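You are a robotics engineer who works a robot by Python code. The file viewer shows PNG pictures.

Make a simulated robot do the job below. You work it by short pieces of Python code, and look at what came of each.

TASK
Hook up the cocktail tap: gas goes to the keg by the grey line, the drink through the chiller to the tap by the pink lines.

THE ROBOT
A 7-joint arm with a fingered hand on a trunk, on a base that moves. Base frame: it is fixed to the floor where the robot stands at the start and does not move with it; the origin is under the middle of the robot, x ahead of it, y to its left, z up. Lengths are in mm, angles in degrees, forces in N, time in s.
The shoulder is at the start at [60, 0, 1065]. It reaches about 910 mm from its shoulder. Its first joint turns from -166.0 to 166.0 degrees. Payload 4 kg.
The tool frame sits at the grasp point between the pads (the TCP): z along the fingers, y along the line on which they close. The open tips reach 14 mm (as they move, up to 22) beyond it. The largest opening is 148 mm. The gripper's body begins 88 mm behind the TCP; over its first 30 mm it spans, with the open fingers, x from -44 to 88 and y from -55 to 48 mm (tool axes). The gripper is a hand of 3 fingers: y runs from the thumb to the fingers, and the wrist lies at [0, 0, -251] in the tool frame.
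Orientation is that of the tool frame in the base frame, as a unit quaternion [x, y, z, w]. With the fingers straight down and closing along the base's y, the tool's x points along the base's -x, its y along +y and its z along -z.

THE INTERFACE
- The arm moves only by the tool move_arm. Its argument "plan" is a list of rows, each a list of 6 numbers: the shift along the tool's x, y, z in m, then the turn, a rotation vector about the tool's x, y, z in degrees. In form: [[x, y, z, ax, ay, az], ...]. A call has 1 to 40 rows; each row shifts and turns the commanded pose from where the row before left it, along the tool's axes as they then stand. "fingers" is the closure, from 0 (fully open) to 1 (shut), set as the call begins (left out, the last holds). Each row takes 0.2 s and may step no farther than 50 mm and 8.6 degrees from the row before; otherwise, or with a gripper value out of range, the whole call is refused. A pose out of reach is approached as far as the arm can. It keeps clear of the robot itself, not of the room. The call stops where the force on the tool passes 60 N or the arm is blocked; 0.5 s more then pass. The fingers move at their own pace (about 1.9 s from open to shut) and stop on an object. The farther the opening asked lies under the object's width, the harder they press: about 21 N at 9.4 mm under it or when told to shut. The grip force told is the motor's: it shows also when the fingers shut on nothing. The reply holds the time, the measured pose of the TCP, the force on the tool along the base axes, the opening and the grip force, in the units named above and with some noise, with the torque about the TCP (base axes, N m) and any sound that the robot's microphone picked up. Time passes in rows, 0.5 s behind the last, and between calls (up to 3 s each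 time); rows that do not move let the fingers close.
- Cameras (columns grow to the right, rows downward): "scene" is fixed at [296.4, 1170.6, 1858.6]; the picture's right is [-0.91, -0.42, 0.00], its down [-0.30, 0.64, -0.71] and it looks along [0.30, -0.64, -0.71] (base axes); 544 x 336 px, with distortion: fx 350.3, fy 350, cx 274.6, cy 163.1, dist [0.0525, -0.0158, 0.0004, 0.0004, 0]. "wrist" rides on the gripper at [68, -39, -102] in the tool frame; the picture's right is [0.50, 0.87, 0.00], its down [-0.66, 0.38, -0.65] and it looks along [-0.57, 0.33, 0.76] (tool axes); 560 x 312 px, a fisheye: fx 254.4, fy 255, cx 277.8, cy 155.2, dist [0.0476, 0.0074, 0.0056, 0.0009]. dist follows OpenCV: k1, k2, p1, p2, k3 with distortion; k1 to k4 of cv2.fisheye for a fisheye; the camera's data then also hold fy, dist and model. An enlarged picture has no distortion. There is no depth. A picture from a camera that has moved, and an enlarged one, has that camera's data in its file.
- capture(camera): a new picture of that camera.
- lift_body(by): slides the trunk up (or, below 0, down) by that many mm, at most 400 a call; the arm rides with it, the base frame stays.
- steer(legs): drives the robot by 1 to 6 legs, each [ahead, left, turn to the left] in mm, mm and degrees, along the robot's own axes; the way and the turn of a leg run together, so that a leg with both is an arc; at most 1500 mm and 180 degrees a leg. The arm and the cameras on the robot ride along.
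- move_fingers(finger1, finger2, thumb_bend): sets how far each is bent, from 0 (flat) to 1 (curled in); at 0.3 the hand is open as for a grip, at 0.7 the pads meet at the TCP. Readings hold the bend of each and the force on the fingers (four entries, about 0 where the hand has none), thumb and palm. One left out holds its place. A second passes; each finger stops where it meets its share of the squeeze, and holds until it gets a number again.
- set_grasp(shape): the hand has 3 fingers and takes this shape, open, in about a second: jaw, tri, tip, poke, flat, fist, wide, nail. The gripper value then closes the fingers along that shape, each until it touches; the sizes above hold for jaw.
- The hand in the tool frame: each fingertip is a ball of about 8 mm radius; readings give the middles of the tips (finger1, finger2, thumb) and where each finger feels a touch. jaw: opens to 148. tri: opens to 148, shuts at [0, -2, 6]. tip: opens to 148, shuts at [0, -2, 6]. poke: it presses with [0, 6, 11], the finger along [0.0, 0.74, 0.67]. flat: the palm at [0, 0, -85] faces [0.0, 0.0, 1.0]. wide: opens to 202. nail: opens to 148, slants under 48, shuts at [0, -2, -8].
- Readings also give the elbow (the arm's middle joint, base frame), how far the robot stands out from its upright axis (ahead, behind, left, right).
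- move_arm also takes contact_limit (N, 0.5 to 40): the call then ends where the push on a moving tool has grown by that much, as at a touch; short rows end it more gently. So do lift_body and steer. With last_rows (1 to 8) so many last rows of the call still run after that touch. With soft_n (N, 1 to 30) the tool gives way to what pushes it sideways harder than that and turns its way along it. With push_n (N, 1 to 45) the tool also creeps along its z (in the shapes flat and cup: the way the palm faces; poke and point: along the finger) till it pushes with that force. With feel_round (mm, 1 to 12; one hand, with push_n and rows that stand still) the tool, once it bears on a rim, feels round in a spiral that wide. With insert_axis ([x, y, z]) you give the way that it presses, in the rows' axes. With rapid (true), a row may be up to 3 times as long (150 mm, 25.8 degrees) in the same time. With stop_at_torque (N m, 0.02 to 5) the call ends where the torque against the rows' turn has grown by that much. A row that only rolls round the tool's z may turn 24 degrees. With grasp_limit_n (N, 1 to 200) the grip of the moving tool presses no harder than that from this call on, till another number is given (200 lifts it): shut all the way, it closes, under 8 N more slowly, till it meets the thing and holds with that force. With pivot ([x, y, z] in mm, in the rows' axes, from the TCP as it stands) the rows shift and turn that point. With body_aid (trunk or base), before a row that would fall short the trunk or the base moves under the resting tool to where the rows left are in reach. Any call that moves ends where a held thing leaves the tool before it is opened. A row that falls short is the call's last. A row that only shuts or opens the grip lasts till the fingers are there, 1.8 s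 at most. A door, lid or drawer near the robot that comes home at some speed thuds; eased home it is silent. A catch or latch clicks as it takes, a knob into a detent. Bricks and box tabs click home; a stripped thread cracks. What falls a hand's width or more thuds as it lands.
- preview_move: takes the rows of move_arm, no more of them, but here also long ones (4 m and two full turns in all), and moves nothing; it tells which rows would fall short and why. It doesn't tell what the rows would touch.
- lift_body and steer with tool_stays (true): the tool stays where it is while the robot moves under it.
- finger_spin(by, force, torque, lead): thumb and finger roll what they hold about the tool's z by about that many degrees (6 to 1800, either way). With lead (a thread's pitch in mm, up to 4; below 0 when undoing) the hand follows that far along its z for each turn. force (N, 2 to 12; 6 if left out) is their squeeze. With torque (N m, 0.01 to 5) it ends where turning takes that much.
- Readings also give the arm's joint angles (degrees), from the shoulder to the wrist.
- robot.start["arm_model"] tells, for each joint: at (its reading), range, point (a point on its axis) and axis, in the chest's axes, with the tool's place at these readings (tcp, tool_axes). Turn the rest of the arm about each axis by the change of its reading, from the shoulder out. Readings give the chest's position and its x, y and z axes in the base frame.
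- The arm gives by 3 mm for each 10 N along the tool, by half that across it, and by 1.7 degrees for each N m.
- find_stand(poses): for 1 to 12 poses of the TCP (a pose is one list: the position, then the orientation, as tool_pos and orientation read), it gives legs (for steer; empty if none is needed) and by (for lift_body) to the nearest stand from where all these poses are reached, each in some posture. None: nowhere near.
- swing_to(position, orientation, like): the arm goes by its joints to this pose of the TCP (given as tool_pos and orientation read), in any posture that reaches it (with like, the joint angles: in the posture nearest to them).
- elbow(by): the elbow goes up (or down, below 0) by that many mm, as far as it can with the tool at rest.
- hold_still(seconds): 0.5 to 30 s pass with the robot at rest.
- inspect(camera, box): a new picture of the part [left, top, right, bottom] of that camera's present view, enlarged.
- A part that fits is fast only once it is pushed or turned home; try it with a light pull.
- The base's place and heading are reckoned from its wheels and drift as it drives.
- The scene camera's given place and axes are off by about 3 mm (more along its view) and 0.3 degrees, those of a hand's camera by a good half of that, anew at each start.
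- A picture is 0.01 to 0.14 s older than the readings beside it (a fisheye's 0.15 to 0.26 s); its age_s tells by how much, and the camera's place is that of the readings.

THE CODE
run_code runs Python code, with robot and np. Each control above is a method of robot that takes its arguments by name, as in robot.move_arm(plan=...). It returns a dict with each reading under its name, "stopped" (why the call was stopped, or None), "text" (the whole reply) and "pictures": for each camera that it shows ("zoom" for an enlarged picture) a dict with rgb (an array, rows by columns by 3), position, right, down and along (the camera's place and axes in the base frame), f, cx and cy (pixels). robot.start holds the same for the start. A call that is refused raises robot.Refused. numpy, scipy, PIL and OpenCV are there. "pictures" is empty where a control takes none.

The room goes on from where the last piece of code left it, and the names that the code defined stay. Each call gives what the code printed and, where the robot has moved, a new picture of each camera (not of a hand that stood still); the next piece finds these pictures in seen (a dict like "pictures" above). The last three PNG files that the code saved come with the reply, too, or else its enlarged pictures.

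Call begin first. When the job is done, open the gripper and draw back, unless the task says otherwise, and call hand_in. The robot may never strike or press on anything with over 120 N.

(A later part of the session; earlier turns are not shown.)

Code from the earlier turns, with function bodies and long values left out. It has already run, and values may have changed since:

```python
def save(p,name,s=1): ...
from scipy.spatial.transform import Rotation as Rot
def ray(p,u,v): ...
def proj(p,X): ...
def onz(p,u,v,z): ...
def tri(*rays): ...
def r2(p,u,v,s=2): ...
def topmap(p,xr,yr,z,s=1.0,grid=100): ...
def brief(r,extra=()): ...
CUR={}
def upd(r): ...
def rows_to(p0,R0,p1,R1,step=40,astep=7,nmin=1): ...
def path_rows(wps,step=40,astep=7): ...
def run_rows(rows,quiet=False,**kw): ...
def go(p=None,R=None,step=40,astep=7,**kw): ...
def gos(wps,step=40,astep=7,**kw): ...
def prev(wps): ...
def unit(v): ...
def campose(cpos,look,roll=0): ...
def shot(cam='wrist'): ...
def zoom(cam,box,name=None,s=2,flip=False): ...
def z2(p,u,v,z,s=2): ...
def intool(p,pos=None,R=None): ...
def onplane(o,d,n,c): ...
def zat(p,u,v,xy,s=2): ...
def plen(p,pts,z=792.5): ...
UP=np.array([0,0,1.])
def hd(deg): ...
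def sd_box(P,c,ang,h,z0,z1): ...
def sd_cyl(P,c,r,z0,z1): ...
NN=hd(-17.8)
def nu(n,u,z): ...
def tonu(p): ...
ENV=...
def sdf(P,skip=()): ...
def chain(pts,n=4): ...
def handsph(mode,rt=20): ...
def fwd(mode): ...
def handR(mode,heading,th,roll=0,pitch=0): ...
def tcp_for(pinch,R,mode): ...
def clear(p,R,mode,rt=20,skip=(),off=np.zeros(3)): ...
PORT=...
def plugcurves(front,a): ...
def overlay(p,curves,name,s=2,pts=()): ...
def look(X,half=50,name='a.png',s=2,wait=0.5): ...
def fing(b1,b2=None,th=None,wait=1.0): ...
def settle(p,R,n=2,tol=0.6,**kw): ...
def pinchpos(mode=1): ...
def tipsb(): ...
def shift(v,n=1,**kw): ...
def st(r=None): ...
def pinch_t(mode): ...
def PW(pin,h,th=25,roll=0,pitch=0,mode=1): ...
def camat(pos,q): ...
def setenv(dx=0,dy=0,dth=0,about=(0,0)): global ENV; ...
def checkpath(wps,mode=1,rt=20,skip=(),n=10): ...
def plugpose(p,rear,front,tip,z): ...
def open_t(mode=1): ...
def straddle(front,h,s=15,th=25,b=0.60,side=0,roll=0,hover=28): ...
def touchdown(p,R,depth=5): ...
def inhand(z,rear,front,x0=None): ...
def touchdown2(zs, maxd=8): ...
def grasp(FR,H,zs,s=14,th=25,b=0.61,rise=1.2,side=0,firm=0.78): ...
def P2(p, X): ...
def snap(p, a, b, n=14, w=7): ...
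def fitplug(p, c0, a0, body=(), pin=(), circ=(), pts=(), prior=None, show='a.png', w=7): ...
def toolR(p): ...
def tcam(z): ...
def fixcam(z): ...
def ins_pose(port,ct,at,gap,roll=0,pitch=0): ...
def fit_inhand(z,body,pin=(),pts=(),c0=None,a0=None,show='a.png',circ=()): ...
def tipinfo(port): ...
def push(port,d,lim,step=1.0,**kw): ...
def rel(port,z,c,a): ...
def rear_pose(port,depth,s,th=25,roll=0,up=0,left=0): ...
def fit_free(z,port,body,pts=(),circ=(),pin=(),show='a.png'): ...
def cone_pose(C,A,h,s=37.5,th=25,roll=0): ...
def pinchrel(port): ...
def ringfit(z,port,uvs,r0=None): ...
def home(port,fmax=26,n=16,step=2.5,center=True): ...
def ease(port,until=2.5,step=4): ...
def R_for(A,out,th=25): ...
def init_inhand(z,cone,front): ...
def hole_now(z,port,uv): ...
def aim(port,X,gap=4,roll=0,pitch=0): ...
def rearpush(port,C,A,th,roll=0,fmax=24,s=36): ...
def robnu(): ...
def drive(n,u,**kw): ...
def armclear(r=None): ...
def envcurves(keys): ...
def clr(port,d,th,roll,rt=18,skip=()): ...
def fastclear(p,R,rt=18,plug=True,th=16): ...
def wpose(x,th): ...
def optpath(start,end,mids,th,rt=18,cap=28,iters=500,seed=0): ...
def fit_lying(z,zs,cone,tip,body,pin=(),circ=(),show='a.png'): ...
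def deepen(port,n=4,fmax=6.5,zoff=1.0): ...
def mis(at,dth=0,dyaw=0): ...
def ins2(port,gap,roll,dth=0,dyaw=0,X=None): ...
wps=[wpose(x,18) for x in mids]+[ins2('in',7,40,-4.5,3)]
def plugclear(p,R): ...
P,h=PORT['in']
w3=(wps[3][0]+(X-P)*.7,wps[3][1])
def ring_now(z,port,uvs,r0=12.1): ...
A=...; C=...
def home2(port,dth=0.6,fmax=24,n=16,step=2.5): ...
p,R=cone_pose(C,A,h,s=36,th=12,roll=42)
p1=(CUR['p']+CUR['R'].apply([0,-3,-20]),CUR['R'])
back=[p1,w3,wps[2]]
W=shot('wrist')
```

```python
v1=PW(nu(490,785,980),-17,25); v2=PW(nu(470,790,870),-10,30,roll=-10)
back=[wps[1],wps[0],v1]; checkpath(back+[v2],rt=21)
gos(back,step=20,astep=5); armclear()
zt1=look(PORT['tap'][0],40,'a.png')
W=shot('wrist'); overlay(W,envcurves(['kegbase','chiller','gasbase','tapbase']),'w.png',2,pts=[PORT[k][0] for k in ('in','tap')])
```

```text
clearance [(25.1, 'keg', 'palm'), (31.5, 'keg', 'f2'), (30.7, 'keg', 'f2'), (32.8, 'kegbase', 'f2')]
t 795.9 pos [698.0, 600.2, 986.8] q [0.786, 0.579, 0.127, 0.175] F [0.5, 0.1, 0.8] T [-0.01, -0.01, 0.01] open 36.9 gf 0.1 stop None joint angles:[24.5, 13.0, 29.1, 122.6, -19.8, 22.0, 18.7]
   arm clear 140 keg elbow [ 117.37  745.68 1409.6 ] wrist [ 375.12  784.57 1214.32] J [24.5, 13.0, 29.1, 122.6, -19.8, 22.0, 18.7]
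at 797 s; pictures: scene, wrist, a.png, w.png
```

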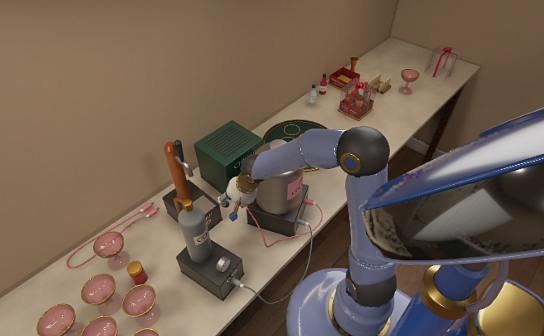

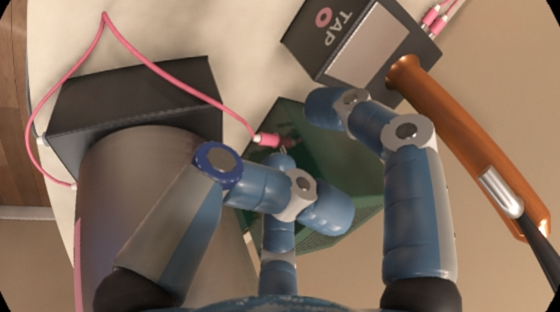

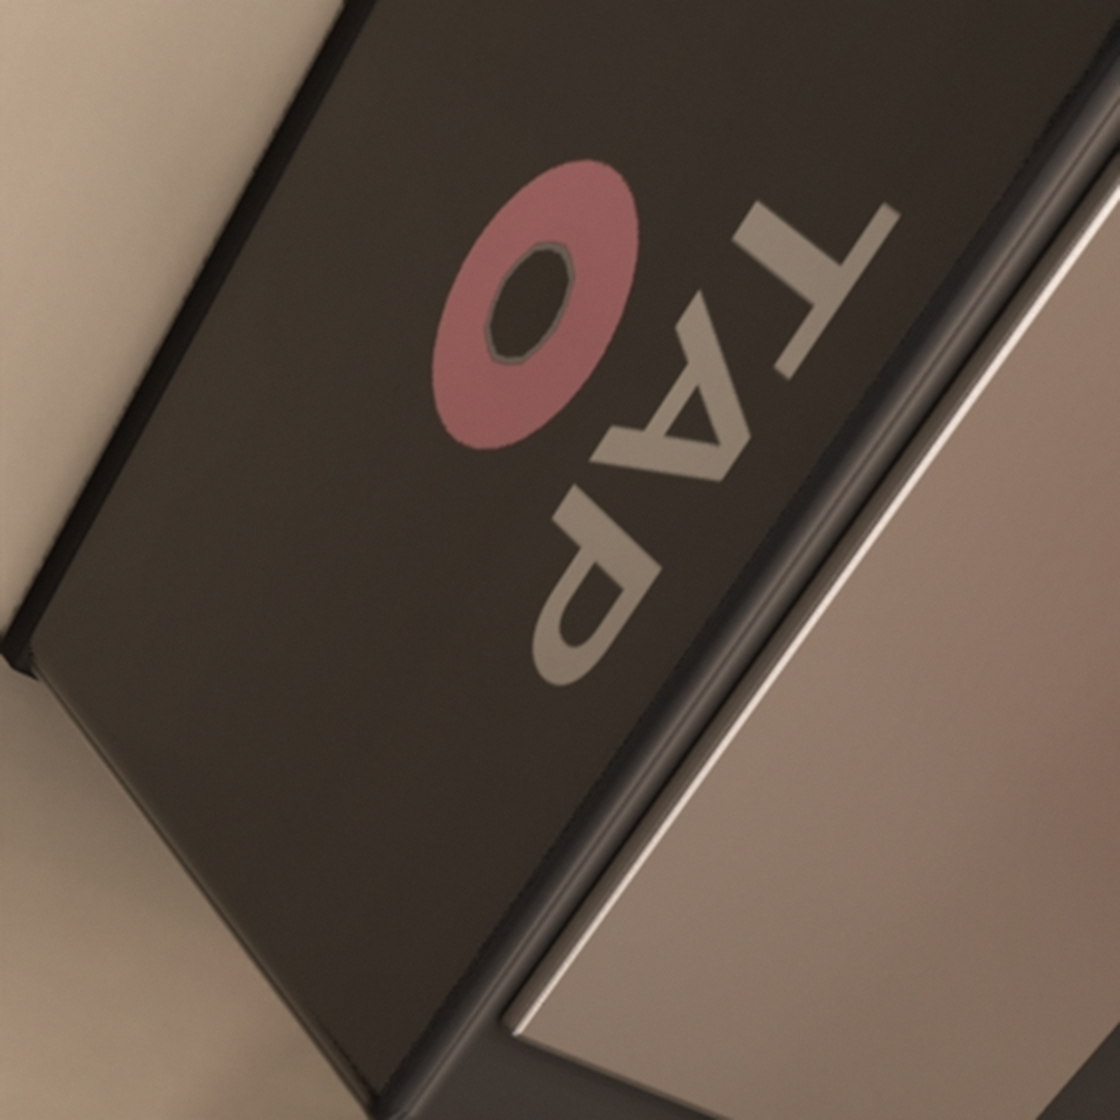

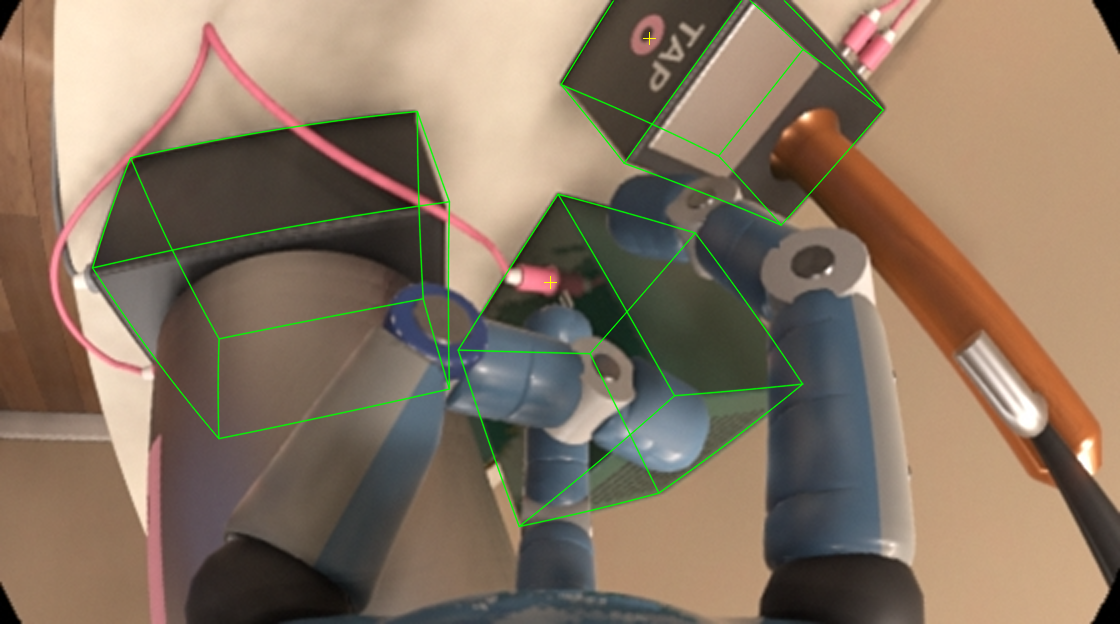

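```python
t=fixcam(zt1); X=z2(t,529,304,830.5); e1,e2=z2(t,345,0,780),z2(t,0,640,780); ht=np.degrees(np.arctan2(*(e1-e2)[1::-1]))-90
print(X,tonu(X),X-PORT['tap'][0],ht)
PORT['tap']=(X,-17.0); ringfit(zt1,'tap',[(590,159),(638,230),(610,340),(545,420),(485,449),(432,380),(460,270),(525,187)])
zp=zoom('wrist',[405,0,485,60],'a.png',2); zp['tp']=CUR['p'].copy(); zp['tR']=CUR['R']
zs=zoom('scene',[55,185,185,300],'b.png',2)
print(CUR['r']['text'])
```

```text
[812.77 613.57 830.5 ] [586.3  832.66 830.5 ] [-1.23 -0.23 -0.5 ] -16.829189359503587
ring centre [0.01 0.44] r 12.049407268939184 rms 0.11078089549683473
clock: 796.4
tool_pos: [698.0, 599.9, 986.7]
orientation: [0.786, 0.579, 0.127, 0.175]
force: [0.3, 0.2, -0.5]
mean force: [-0.28, -0.34, 0.28]
ft_torque: [0.06, -0.03, 0.01]
opening: 36.8
gripper_force: 0.1
shape: fingers
bend: [0.61, 0.61, 1.0]
finger forces: [0.0, 0.1, 0.0, 0.1, 0.1, 0.1]
fingertips: [[21.4, 12.2, 6.1], [-21.1, 12.7, 6.8], [-0.3, 28.3, -38.6]]
joint angles: [24.7, 13.1, 29.2, 122.5, -19.6, 22.1, 18.5]
elbow: [340.5, 671.9, 1410.1]
trunk travel left (down, up): [-525.0, 65.0]
robot x, y, heading: [197.9, 750.9, -17.7]
stands out: [556.0, 325.0, 310.0, 300.0]
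chest position: [193.2, 751.5, 1090.9]
chest axes: [[0.952, -0.3062, 0.0], [0.3062, 0.952, 0.0], [0.0001, 0.0, 1.0]]
at 797 s; pictures: a.png, b.png
```

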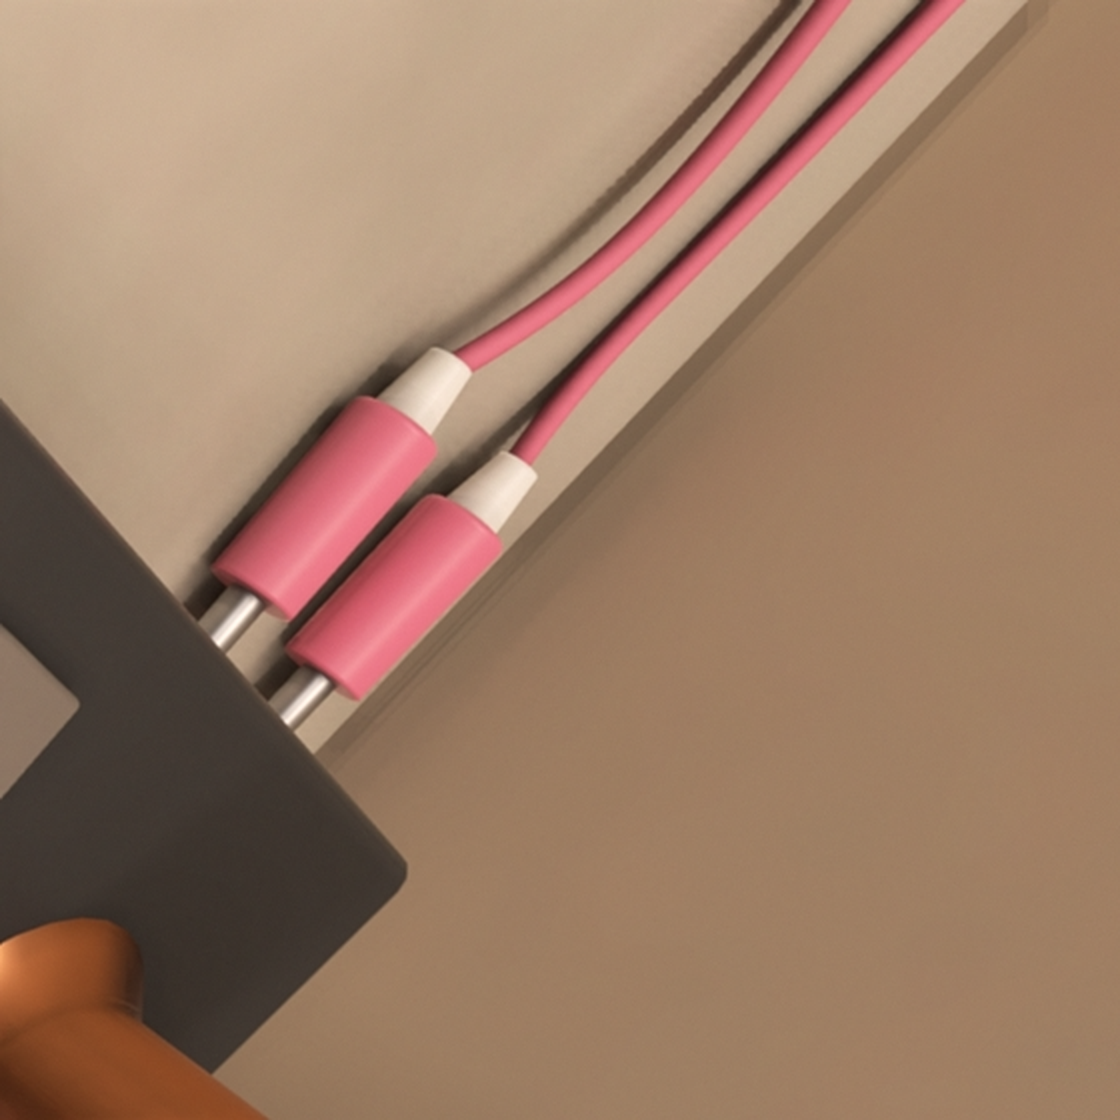

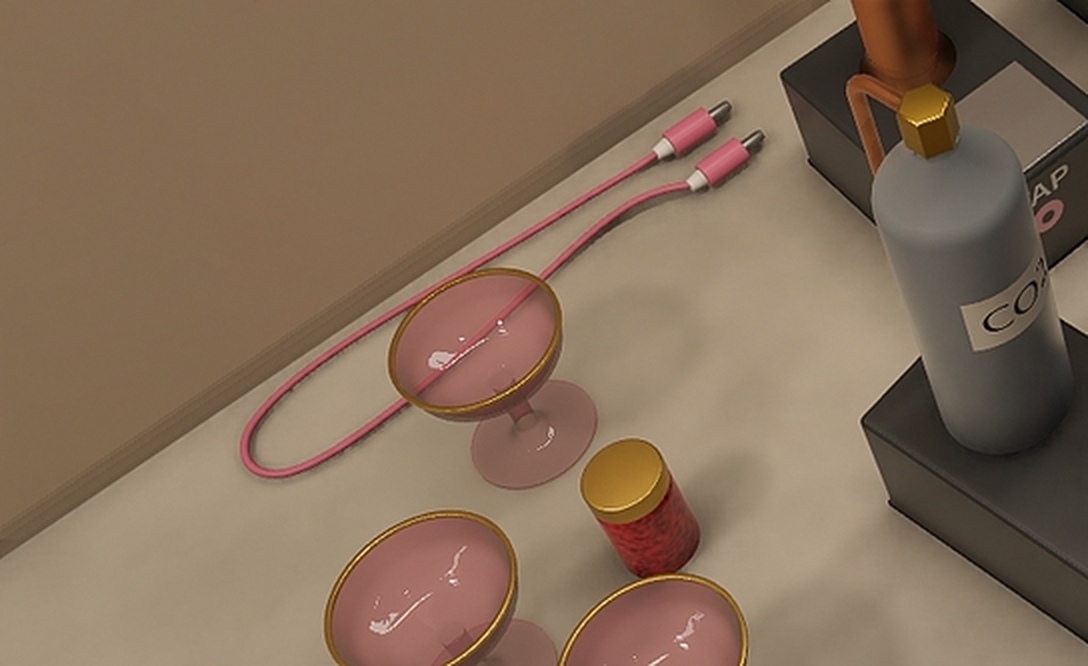

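```python
t=fixcam(zp)
for nm,uv in [('c cone',(455,360)),('c front',(250,598)),('d cone',(522,462)),('d front',(320,680))]: print(nm,tonu(z2(t,*uv,789)))
print('edge',tonu(z2(t,315,752,780)),tonu(z2(t,1025,5,780)),'wall line',tonu(z2(t,345,760,780)),tonu(z2(t,1045,12,780)))
print('tap BL top',tonu(z2(t,410,872,872)))
for nm,uv,zz in [('c cone',(690,186),789),('c tip',(763,133),789),('d cone',(657,154),789),('d tip',(730,104),789),('tapBL',(808,165),780),('gasBL',(888,503),780),('edge',(700,98),780),('edge',(20,548),780),('loop',(243,450),783),('loop',(280,474),783),('loop',(400,408),783),('loop',(600,228),783),('glass foot',(534,434),783),('foot edge',(596,415),783),('glass rim',(476,340),902),('rim e',(560,315),902),('jar',(625,478),857)]:
    print(nm,tonu(z2(zs,*uv,zz)).round())
print({k:tonu([*ENV[k][1][:2],0]).round() for k in ('glass1','jar','glass2','glass3','co2','co2pipe','tapbase','gasbase','wall','tower')})
```

```text
c cone [801.65 962.19 789.  ]
c front [803.63 921.22 789.  ]
d cone [840.67 963.82 789.  ]
d front [841.47 922.12 789.  ]
edge [874.29 916.72 780.  ] [ 872.52 1052.84  780.  ] wall line [885.69 919.78 780.  ] [ 879.04 1055.4   780.  ]
tap BL top [768.13 895.14 872.  ]
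c cone [809. 951. 789.]
c tip [811. 894. 789.]
d cone [847. 951. 789.]
d tip [847. 895. 789.]
tapBL [774. 887. 780.]
gasBL [541. 996. 780.]
edge [874. 903. 780.]
edge [ 876. 1343.  780.]
loop [ 841. 1231.  783.]
loop [ 811. 1223.  783.]
loop [ 800. 1155.  783.]
loop [ 827. 1006.  783.]
glass foot [ 726. 1111.  783.]
foot edge [ 711. 1079.  783.]
glass rim [ 712. 1113.  902.]
rim e [ 693. 1074.  902.]
jar [ 612. 1098.  857.]
{'glass1': array([ 718., 1118.,    0.]), 'jar': array([ 599., 1104.,    0.]), 'glass2': array([ 610., 1208.,    0.]), 'glass3': array([ 493., 1152.,    0.]), 'co2': array([484., 941.,   0.]), 'co2pipe': array([533., 949.,   0.]), 'tapbase': array([677., 834.,   0.]), 'gasbase': array([453., 935.,   0.]), 'wall': array([971., 306.,   0.]), 'tower': array([716., 838.,   0.])}
at 797 s; pictures: none, as the robot has not moved
```

```python
print(open_t(), pinch_t(1))
FRc=nu(803.6,921.2,789); Hc=-105.0
for th_ in (20,25,30,35,40):
  for ps in (0,8,14,20):
    row=[]
    for ro in (0,-4):
        R=handR(1,Hc+ps,th_,ro); p=FRc-hd(Hc)*16-R.apply(open_t())+UP*2.5
        row.append((clear(p,R,1,21,skip=('table',)),tonu(p+R.apply([0,0,-251])).round()))
    print(th_,ps,*row)
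```

```text
[0.  9.8 5.8] [0.  5.  9.5]
20 0 ((-18.3, 'wall', 'cam'), array([ 798., 1034., 1029.])) ((-11.8, 'wall', 'cam'), array([ 781., 1033., 1029.]))
20 8 ((-5.1, 'wall', 'cam'), array([ 785., 1033., 1029.])) ((1.4, 'wall', 'cam'), array([ 768., 1029., 1029.]))
20 14 ((5.6, 'wall', 'cam'), array([ 775., 1030., 1029.])) ((11.9, 'wall', 'cam'), array([ 759., 1025., 1029.]))
20 20 ((16.1, 'tapbase', 'f2'), array([ 765., 1027., 1029.])) ((14.8, 'tapbase', 'f2'), array([ 750., 1020., 1029.]))
25 0 ((-18.0, 'wall', 'cam'), array([ 797., 1054., 1020.])) ((-12.0, 'wall', 'cam'), array([ 781., 1054., 1020.]))
25 8 ((-3.6, 'wall', 'cam'), array([ 781., 1053., 1020.])) ((2.3, 'wall', 'cam'), array([ 765., 1050., 1020.]))
25 14 ((7.8, 'wall', 'cam'), array([ 769., 1050., 1020.])) ((13.6, 'wall', 'cam'), array([ 754., 1045., 1020.]))
25 20 ((18.4, 'wall', 'f1'), array([ 757., 1045., 1020.])) ((18.8, 'tapbase', 'f2'), array([ 743., 1039., 1020.]))
30 0 ((-17.6, 'wall', 'cam'), array([ 796., 1074., 1009.])) ((-12.2, 'wall', 'cam'), array([ 781., 1073., 1008.]))
30 8 ((-2.3, 'wall', 'cam'), array([ 777., 1072., 1009.])) ((3.0, 'wall', 'cam'), array([ 762., 1069., 1008.]))
30 14 ((9.8, 'wall', 'cam'), array([ 763., 1068., 1009.])) ((15.0, 'wall', 'cam'), array([ 749., 1064., 1008.]))
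30 20 ((20.1, 'wall', 'f1'), array([ 750., 1063., 1009.])) ((21.5, 'tapbase', 'f2'), array([ 736., 1057., 1008.]))
35 0 ((-17.3, 'wall', 'cam'), array([ 795., 1092.,  996.])) ((-12.6, 'wall', 'cam'), array([ 781., 1092.,  996.]))
35 8 ((-1.2, 'wall', 'cam'), array([ 774., 1090.,  996.])) ((3.5, 'wall', 'cam'), array([ 760., 1087.,  996.]))
35 14 ((11.6, 'wall', 'cam'), array([ 758., 1086.,  996.])) ((13.3, 'glass1', 'wrist'), array([ 744., 1082.,  996.]))
35 20 ((13.7, 'glass1', 'wrist'), array([ 743., 1080.,  996.])) ((13.2, 'glass1', 'wrist'), array([ 729., 1075.,  996.]))
40 0 ((-17.1, 'wall', 'cam'), array([ 794., 1110.,  982.])) ((-13.0, 'wall', 'cam'), array([ 781., 1109.,  981.]))
40 8 ((-0.2, 'wall', 'cam'), array([ 770., 1107.,  982.])) ((0.7, 'glass1', 'wrist'), array([ 757., 1104.,  981.]))
40 14 ((0.1, 'glass1', 'wrist'), array([ 753., 1102.,  982.])) ((-2.1, 'glass1', 'wrist'), array([ 740., 1099.,  981.]))
40 20 ((-1.9, 'glass1', 'wrist'), array([ 736., 1096.,  982.])) ((-2.5, 'glass1', 'wrist'), array([ 724., 1091.,  981.]))
at 797 s; pictures: none, as the robot has not moved
```

```python
wps=[PW(nu(490,790,1150),-17,25),PW(nu(500,800,1270),-40,25)]
checkpath(wps,rt=21); prev(wps)
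gos(wps,step=30); armclear()
drive(-45,1160); armclear()
W=shot('wrist'); overlay(W,envcurves(['gasbase','tapbase','glass1','jar','co2']),'w.png',2)
S=shot('scene'); save(S,'s.png',2)
```

```text
clearance [(44.1, 'keg', 'f2'), (105.9, 'co2top', 'f1')]
every row is in reach
fingertips at the last pose, as now bent (base frame): [[738.0, 622.0, 1275.0], [712.0, 589.0, 1276.0], [722.0, 608.0, 1322.0]]
t 799.5 pos [714.3, 612.7, 1276.4] q [0.886, 0.412, 0.093, 0.193] F [-0.5, 0.4, 0.0] T [0.02, -0.01, 0.01] open 36.9 gf 0.0 stop None joint angles:[21.4, 7.3, 36.2, 75.5, -18.7, 78.4, 36.5]
   arm clear 317 keg elbow [  91.23  770.16 1422.2 ] wrist [ 395.12  840.27 1504.37] J [21.4, 7.3, 36.2, 75.5, -18.7, 78.4, 36.5]
drive None (array([ -48.92, 1155.67]), -18.0) tcp [ 490.84 1183.71 1276.3 ]
   arm clear 340 table elbow [  87.42 1151.02 1418.6 ] wrist [ 393.49 1222.7  1504.34] J [21.4, 7.3, 36.2, 75.7, -18.7, 78.2, 36.5]
at 804 s; pictures: scene, wrist, w.png, s.png
```

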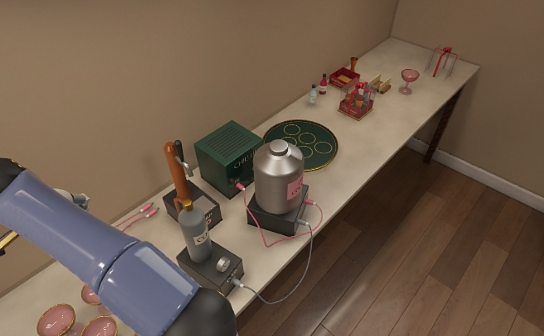

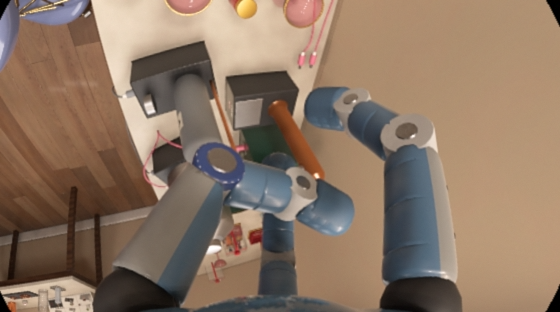

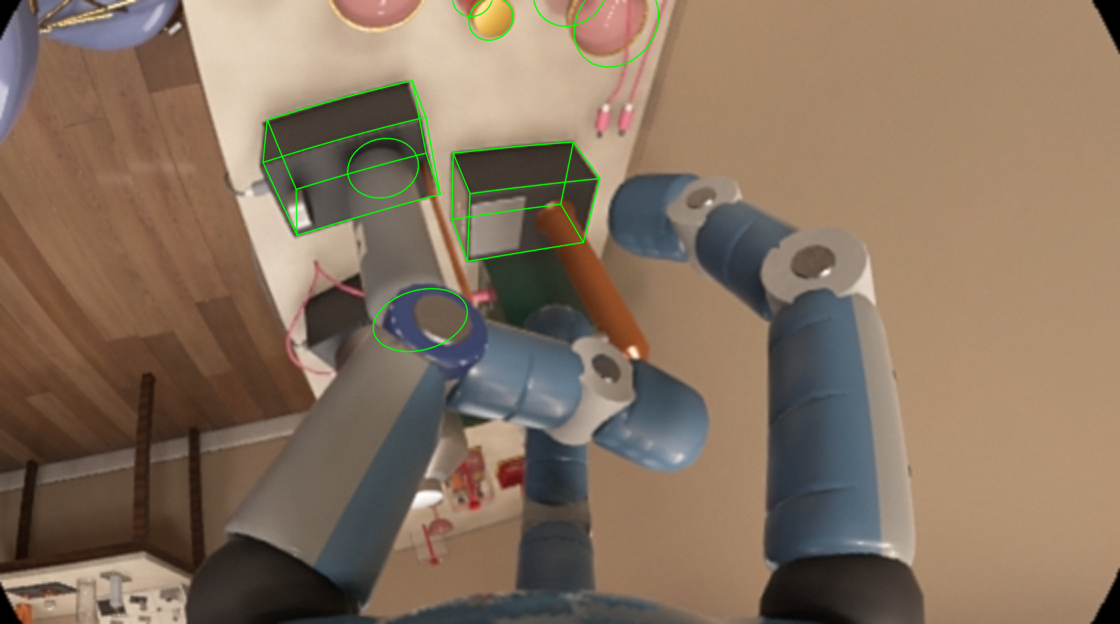

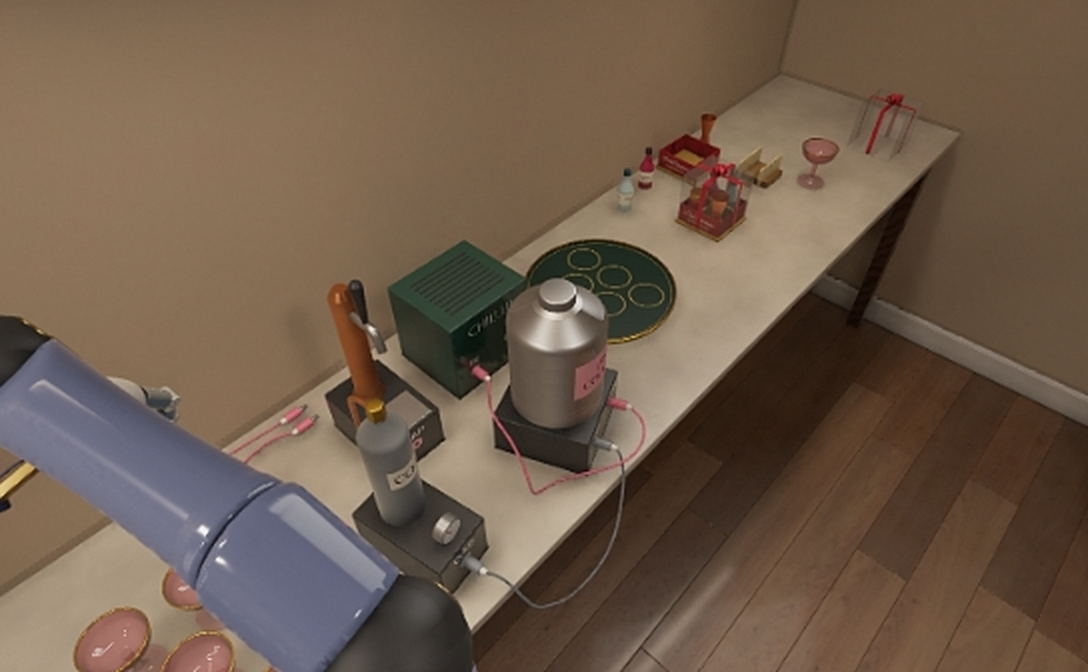

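```python
drive(55,1140); armclear(); print(CUR['r']['chest position'])
R=handR(1,Hc+15,25,-3); p=FRc-hd(Hc)*16-R.apply(open_t())+UP*2.5
hov=PW(nu(770,965,900),-85,25,-6)
wps=[PW(nu(680,1020,1080),-65,25,-10),hov,(p+UP*25,R),(p,R)]
checkpath(wps,rt=21,skip=('table',)); prev(wps)
W=shot('wrist'); save(W,'w.png',2)
```

```text
drive None (array([  52.19, 1142.34]), -17.6) tcp [ 591.48 1170.23 1276.4 ]
   arm clear 281 table elbow [ 190.29 1136.48 1422.6 ] wrist [ 493.74 1209.24 1504.27] J [21.4, 7.3, 36.2, 75.7, -18.7, 78.3, 36.5]
[401.1, 1071.5, 1091.5]
clearance [(91.4, 'co2pipe', 'palm'), (55.7, 'wall', 'f1'), (14.0, 'wall', 'cam'), (14.0, 'wall', 'cam')]
every row is in reach
fingertips at the last pose, as now bent (base frame): [[1073.0, 646.0, 792.0], [1031.0, 645.0, 791.0], [1049.0, 650.0, 838.0]]
at 806 s; pictures: scene, wrist, w.png
```

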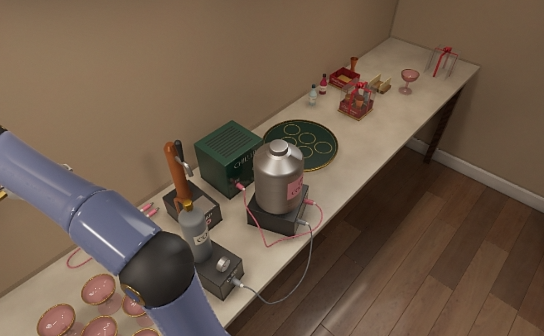

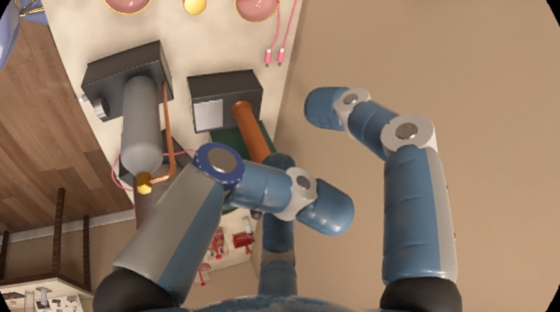

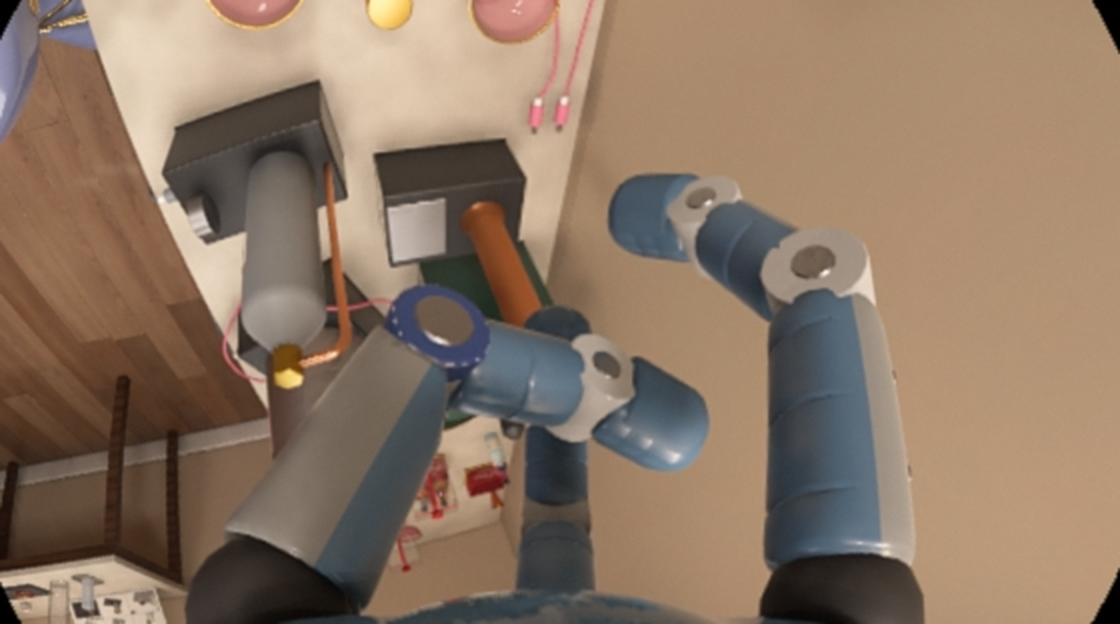

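```python
drive(73,1135,contact_limit=10); print(CUR['r']['clock'])
go(*wps[0],step=25,astep=5); armclear()
go(*wps[1],step=15,astep=4); c_=armclear(); print(CUR['r']['chest position'])
z=look(FRc-hd(Hc)*12+NN*15,50,'a.png')
W=shot('wrist'); overlay(W,envcurves(['tapbase','glass1','wall']),'w.png',2)
```

```text
drive None (array([  73.54, 1134.07]), -17.9) tcp [ 612.83 1161.65 1276.  ]
806.9
t 809.4 pos [954.5, 770.5, 1086.9] q [0.954, 0.194, 0.13, 0.19] F [-0.7, -0.4, 0.1] T [0.01, 0.02, 0.0] open 36.9 gf 0.1 stop None joint angles:[26.4, 17.5, 23.4, 96.6, -23.3, 44.1, 57.2]
   arm clear 181 co2pipe elbow [ 259.15 1085.59 1399.2 ] wrist [ 572.5  1075.26 1311.31] J [26.4, 17.5, 23.4, 96.6, -23.3, 44.1, 57.2]
t 812.7 pos [1027.1, 691.9, 906.5] q [0.974, 0.028, 0.062, 0.216] F [-0.2, 0.0, 0.3] T [-0.01, -0.02, 0.04] open 37.0 gf 0.0 stop None joint angles:[12.0, 50.4, 8.2, 72.9, -36.8, 44.3, 84.9]
   arm clear 85 co2pipe elbow [ 410.92 1080.65 1278.2 ] wrist [ 702.65 1062.29 1132.15] J [12.0, 50.4, 8.2, 72.9, -36.8, 44.3, 84.9]
[417.2, 1057.2, 1090.2]
at 814 s; pictures: scene, wrist, a.png, w.png
```

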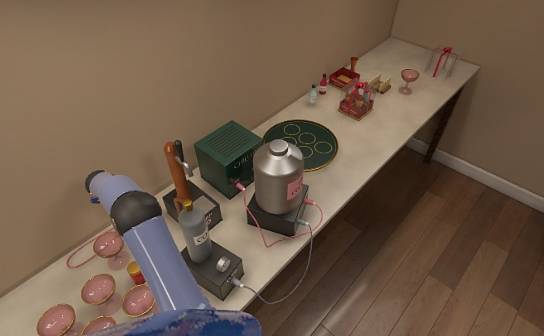

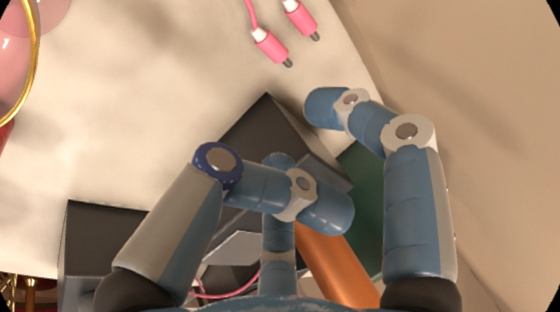

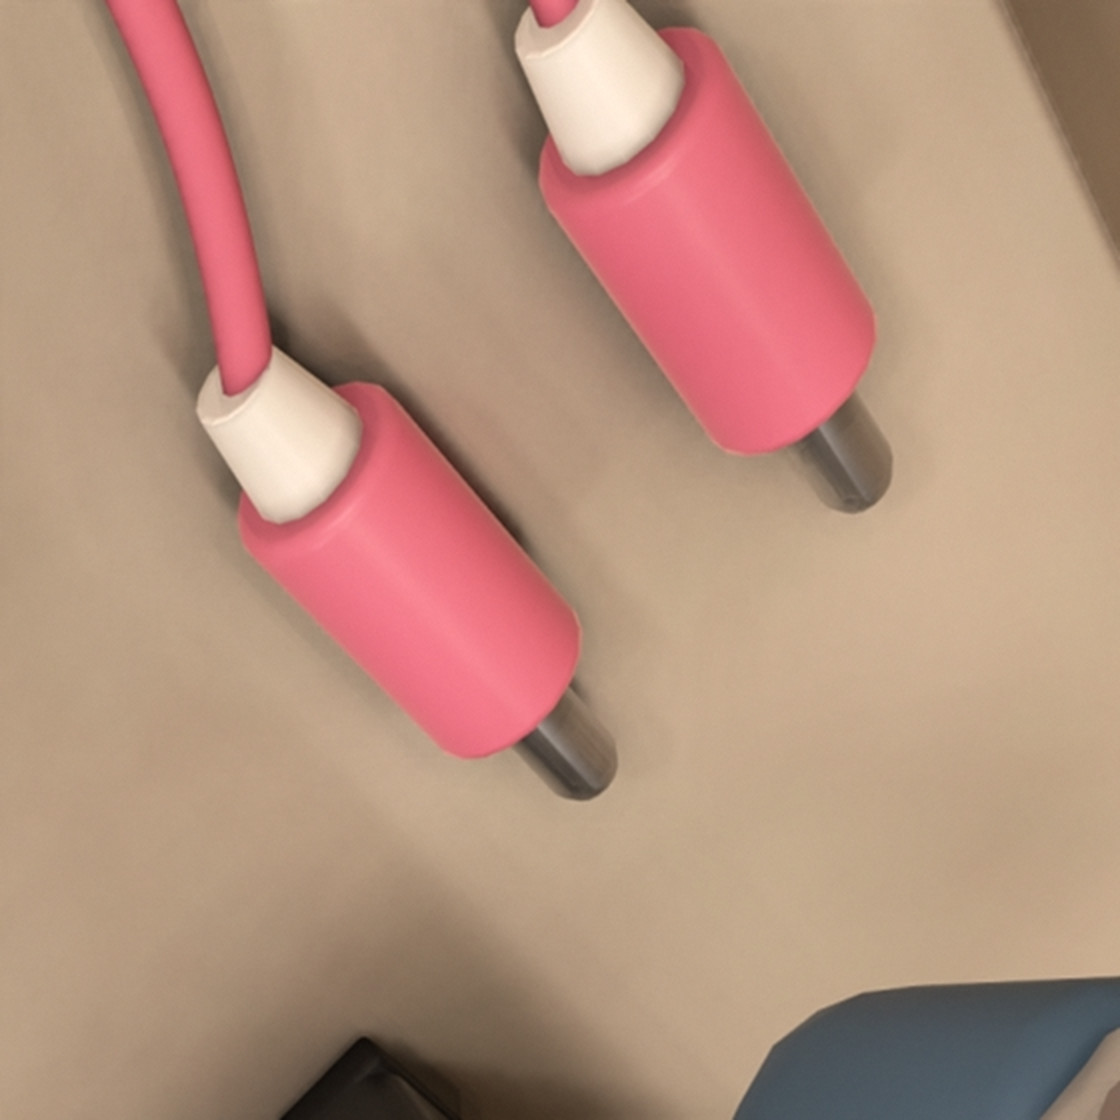

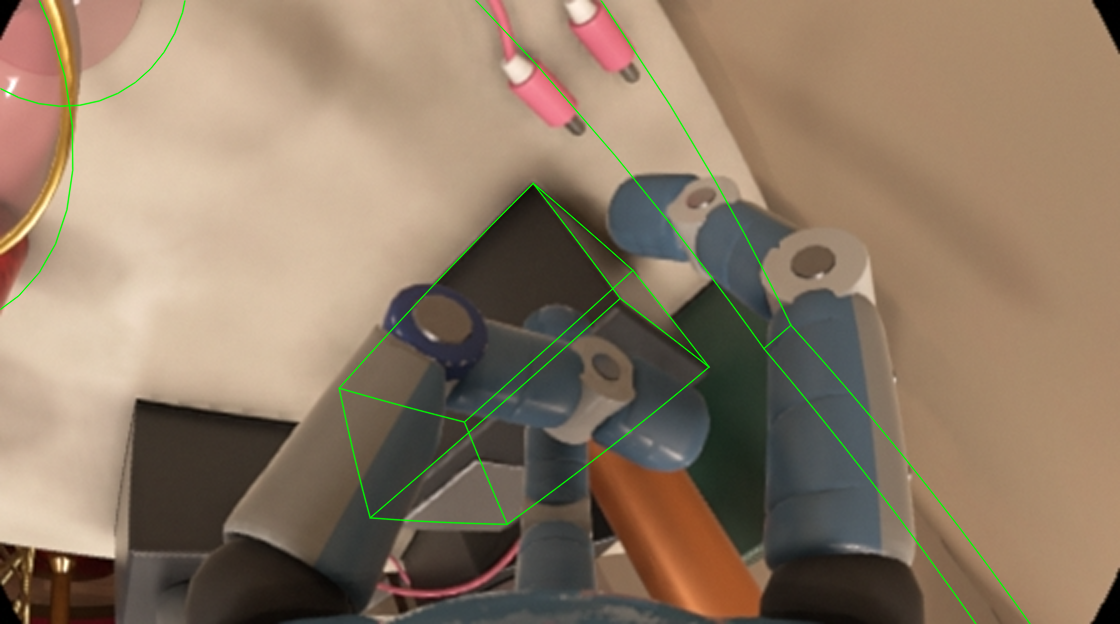

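```python
FR,H=fit_lying(z,780,(235,383),(597,782),body=[((395,400),(565,600)),((255,562),(435,738))],pin=[((578,692),(608,735)),((520,752),(552,785))])
t=fixcam(z); print('d',tonu(z2(t,562,22,789)),tonu(z2(t,866,492,789)),'edge',tonu(z2(t,1003,0,780)),tonu(z2(t,1118,262,780)))
for ps in (8,12,15):
    R=handR(1,H+ps,25,-3); p=FR-hd(H)*16-R.apply(open_t())+UP*2.5; print(ps,clear(p,R,1,21,skip=('table',)),tonu(p+R.apply([0,0,-251])).round(),[tonu(p+R.apply(v)).round(1) for v in ([20,11.5,6],[-20,11.5,6])])
```

```text
fit rms 0.63 front [1042.74  631.11  789.1 ] axis [-26.92 -96.3    0.93]
heading -105.6 pitch 0.5 [799.9  919.66 789.1 ]
d [836.09 960.13 789.  ] [837.73 904.77 789.  ] edge [871.98 925.96 780.  ] [872.08 895.52 780.  ]
8 (3.2, 'wall', 'cam') [ 767. 1049. 1020.] [array([819.2, 937.6, 793.1]), array([779.9, 930.5, 791. ])]
12 (10.6, 'wall', 'cam') [ 759. 1047. 1020.] [array([819. , 939. , 793.1]), array([780.3, 929.2, 791. ])]
15 (16.4, 'wall', 'cam') [ 753. 1044. 1020.] [array([818.8, 940. , 793.1]), array([780.7, 928.2, 791. ])]
at 814 s; pictures: a.png
```

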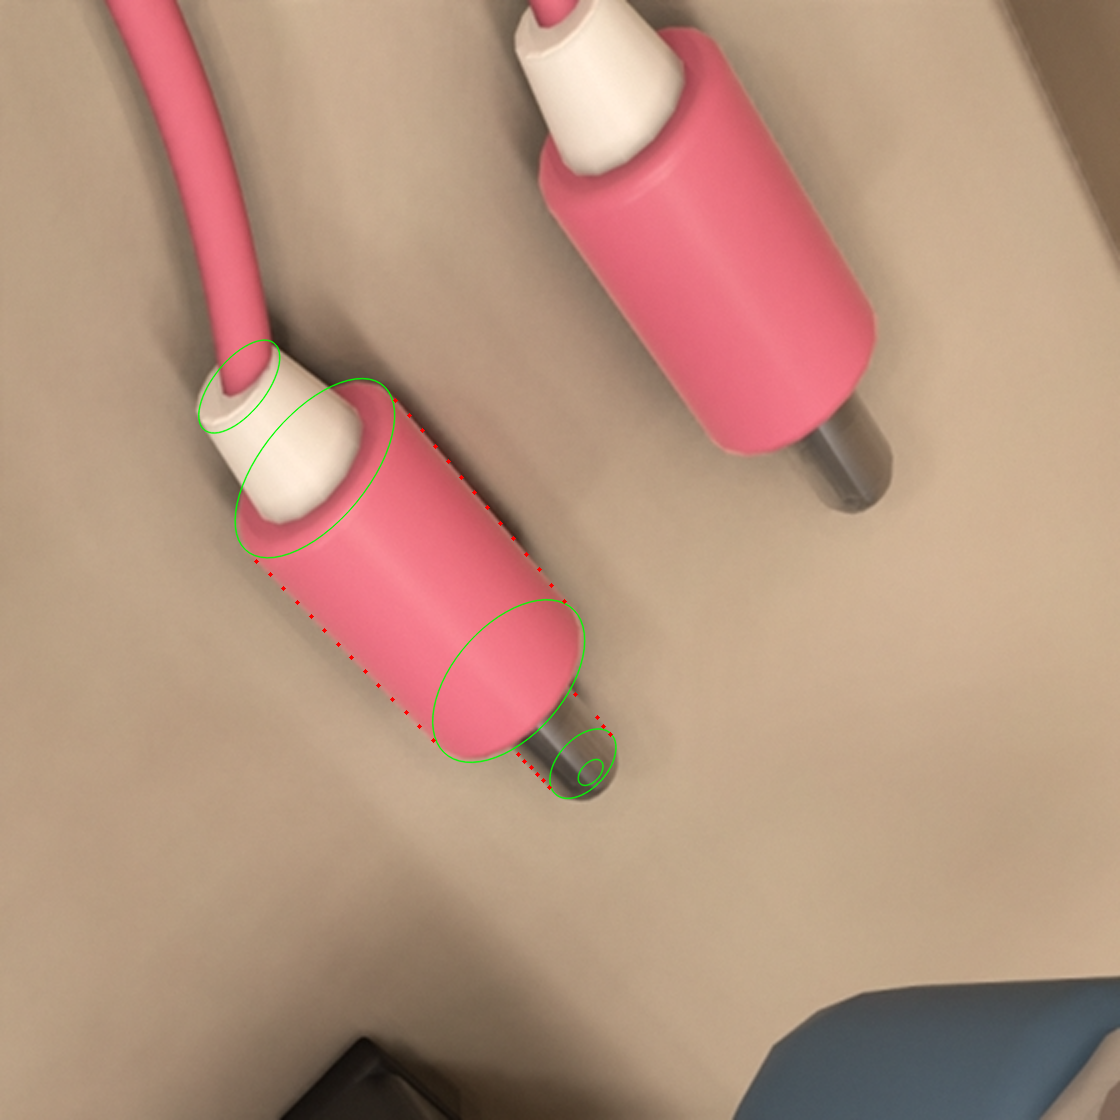

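```python
H2=H+13; FR2=FR-hd(H)*16+hd(H2)*16
fing(0.615,wait=0.5)
R=handR(1,H2,25); p=FR2-hd(H2)*16-R.apply(open_t())
checkpath([(p+UP*22,R),(p+UP*2,R)],rt=21,skip=('table',))
go(p+UP*22,R,step=8,astep=3,contact_limit=6); settle(p+UP*22,R,n=1); armclear(); print(CUR['r']['chest position'])
z=look(FR-hd(H)*12,55,'a.png')
overlay(z,[np.array([FR+hd(H)*s_ for s_ in (-40,-30,0,15)])],'b.png',2,pts=[FR,FR-hd(H)*40,FR+hd(H)*15])
```

```text
bend [0.61, 0.61, 1.0] tips [[21.4, 12.2, 6.1], [-21.1, 12.7, 6.8], [0.0, 28.3, -38.5]] ff [0.1, 0.0, 0.0, 0.1, 0.0, 0.0] F [0.11, 0.04, 0.16]
clearance [(8.2, 'wall', 'cam'), (8.2, 'wall', 'cam')]
t 819.7 pos [1047.4, 656.6, 812.4] q [0.976, -0.023, -0.004, 0.217] F [0.5, 0.5, -0.2] T [-0.01, -0.03, 0.0] open 36.6 gf 0.0 stop None joint angles:[10.2, 73.9, 7.3, 42.3, -35.7, 58.2, 83.6]
   arm clear 37 co2 elbow [ 464.36 1077.43 1149.8 ] wrist [ 768.68 1049.68 1039.36] J [10.0, 73.8, 7.2, 42.4, -35.7, 58.2, 83.7]
[418.4, 1056.4, 1090.6]
at 821 s; pictures: scene, wrist, a.png, b.png
```

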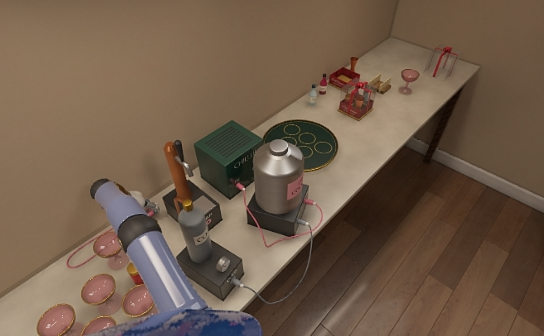

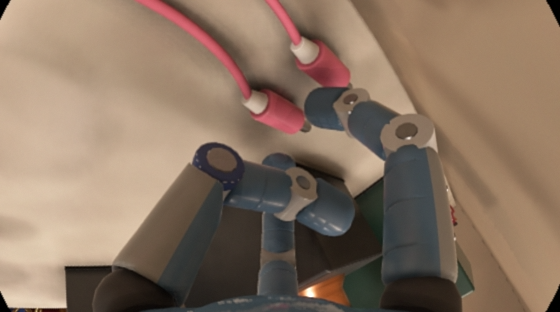

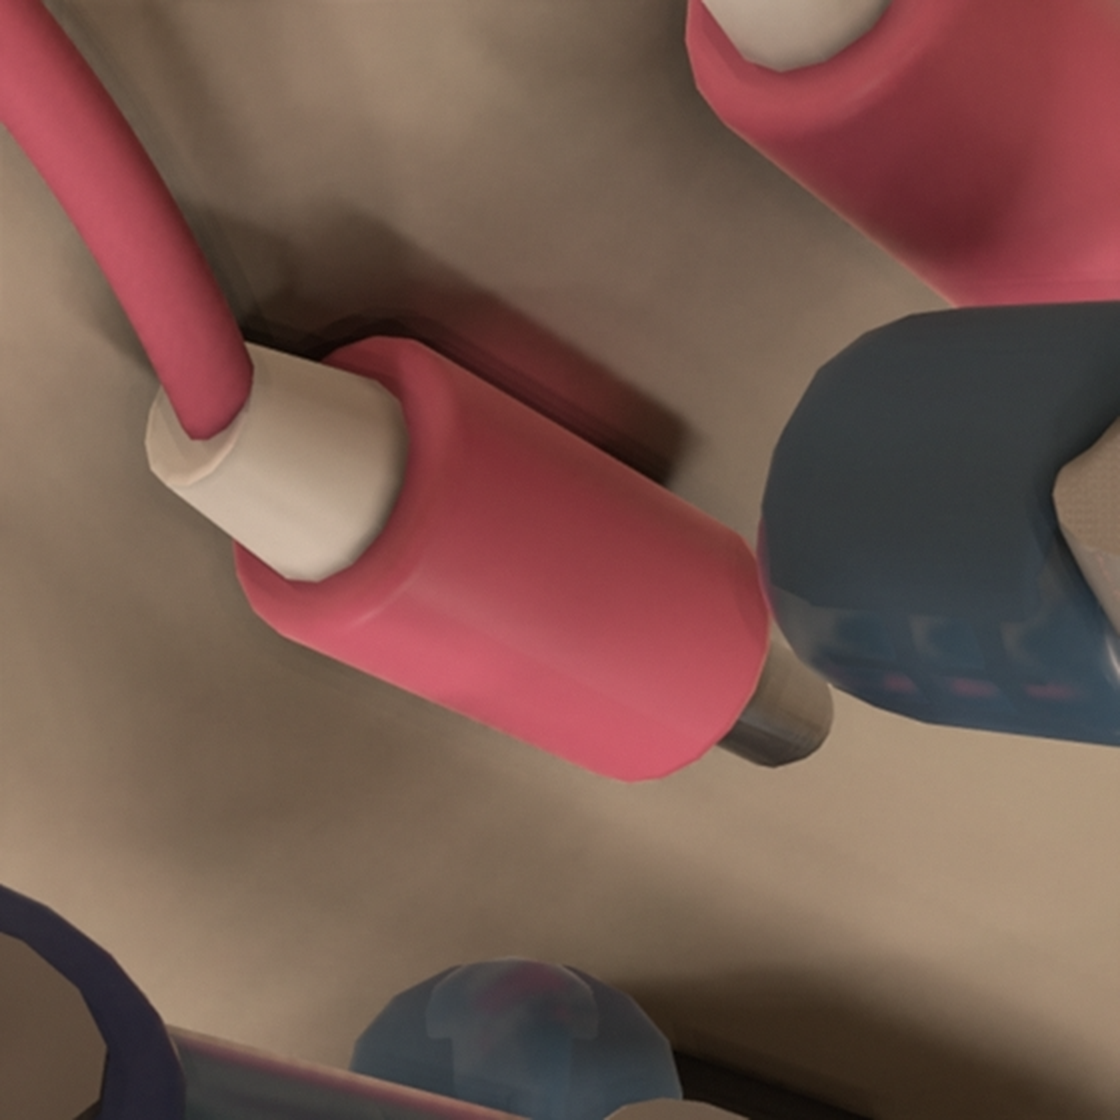

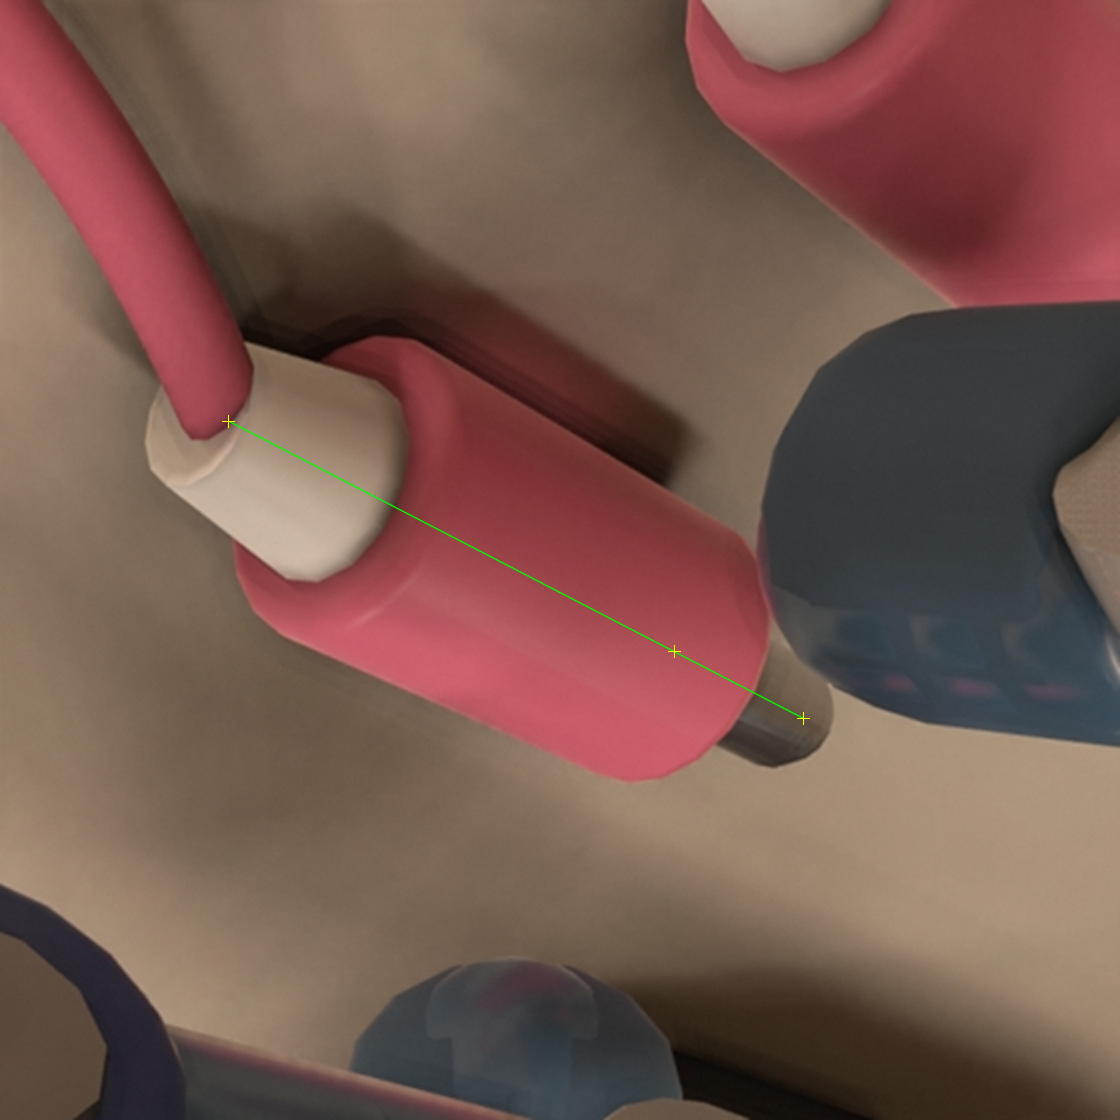

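```python
FR,H=fit_lying(z,780,(200,415),(800,725),body=[((430,350),(725,528)),((300,640),(600,773))])
H2=H+13; FR2=FR-hd(H)*16+hd(H2)*16
fing(0.625,wait=0.5)
R=handR(1,H2,25); p=FR2-hd(H2)*16-R.apply(open_t())
go(p+UP*18,R,quiet=True); settle(p+UP*18,R,n=1)
go(p+UP*4,R,step=3,quiet=True,contact_limit=4); print(CUR['r']['stopped'])
touchdown2(780); print([tonu(t_) for t_ in tipsb()[:2]]); armclear()
z=look(FR-hd(H)*12,55,'a.png')
```

```text
fit rms 0.57 front [1042.03  631.7   789.38] axis [-26.3  -96.47   1.55]
heading -105.2 pitch 0.9 [799.04 920.   789.38]
bend [0.62, 0.62, 1.0] tips [[19.3, 12.4, 5.7], [-19.7, 12.2, 5.6], [0.4, 29.6, -38.5]] ff [0.1, 0.1, 0.0, 0.1, 0.1, 0.0] F [0.01, -0.04, 0.29]
None
down: tips [ 9.68 10.09] touch [[23.0, 7.7, 13.1], [-20.9, 6.9, 14.9], None] F [0.13, 0.08, 1.23] [0.7, 0.5, 0.0, 0.0, 0.0, 0.1]
[array([818.98, 938.63, 789.68]), array([780.62, 927.61, 790.09])]
   arm clear 36 co2 elbow [ 467.14 1082.21 1137.1 ] wrist [ 767.64 1048.67 1017.15] J [9.9, 76.0, 6.6, 41.9, -35.8, 56.5, 84.5]
at 828 s; pictures: scene, wrist, a.png
```

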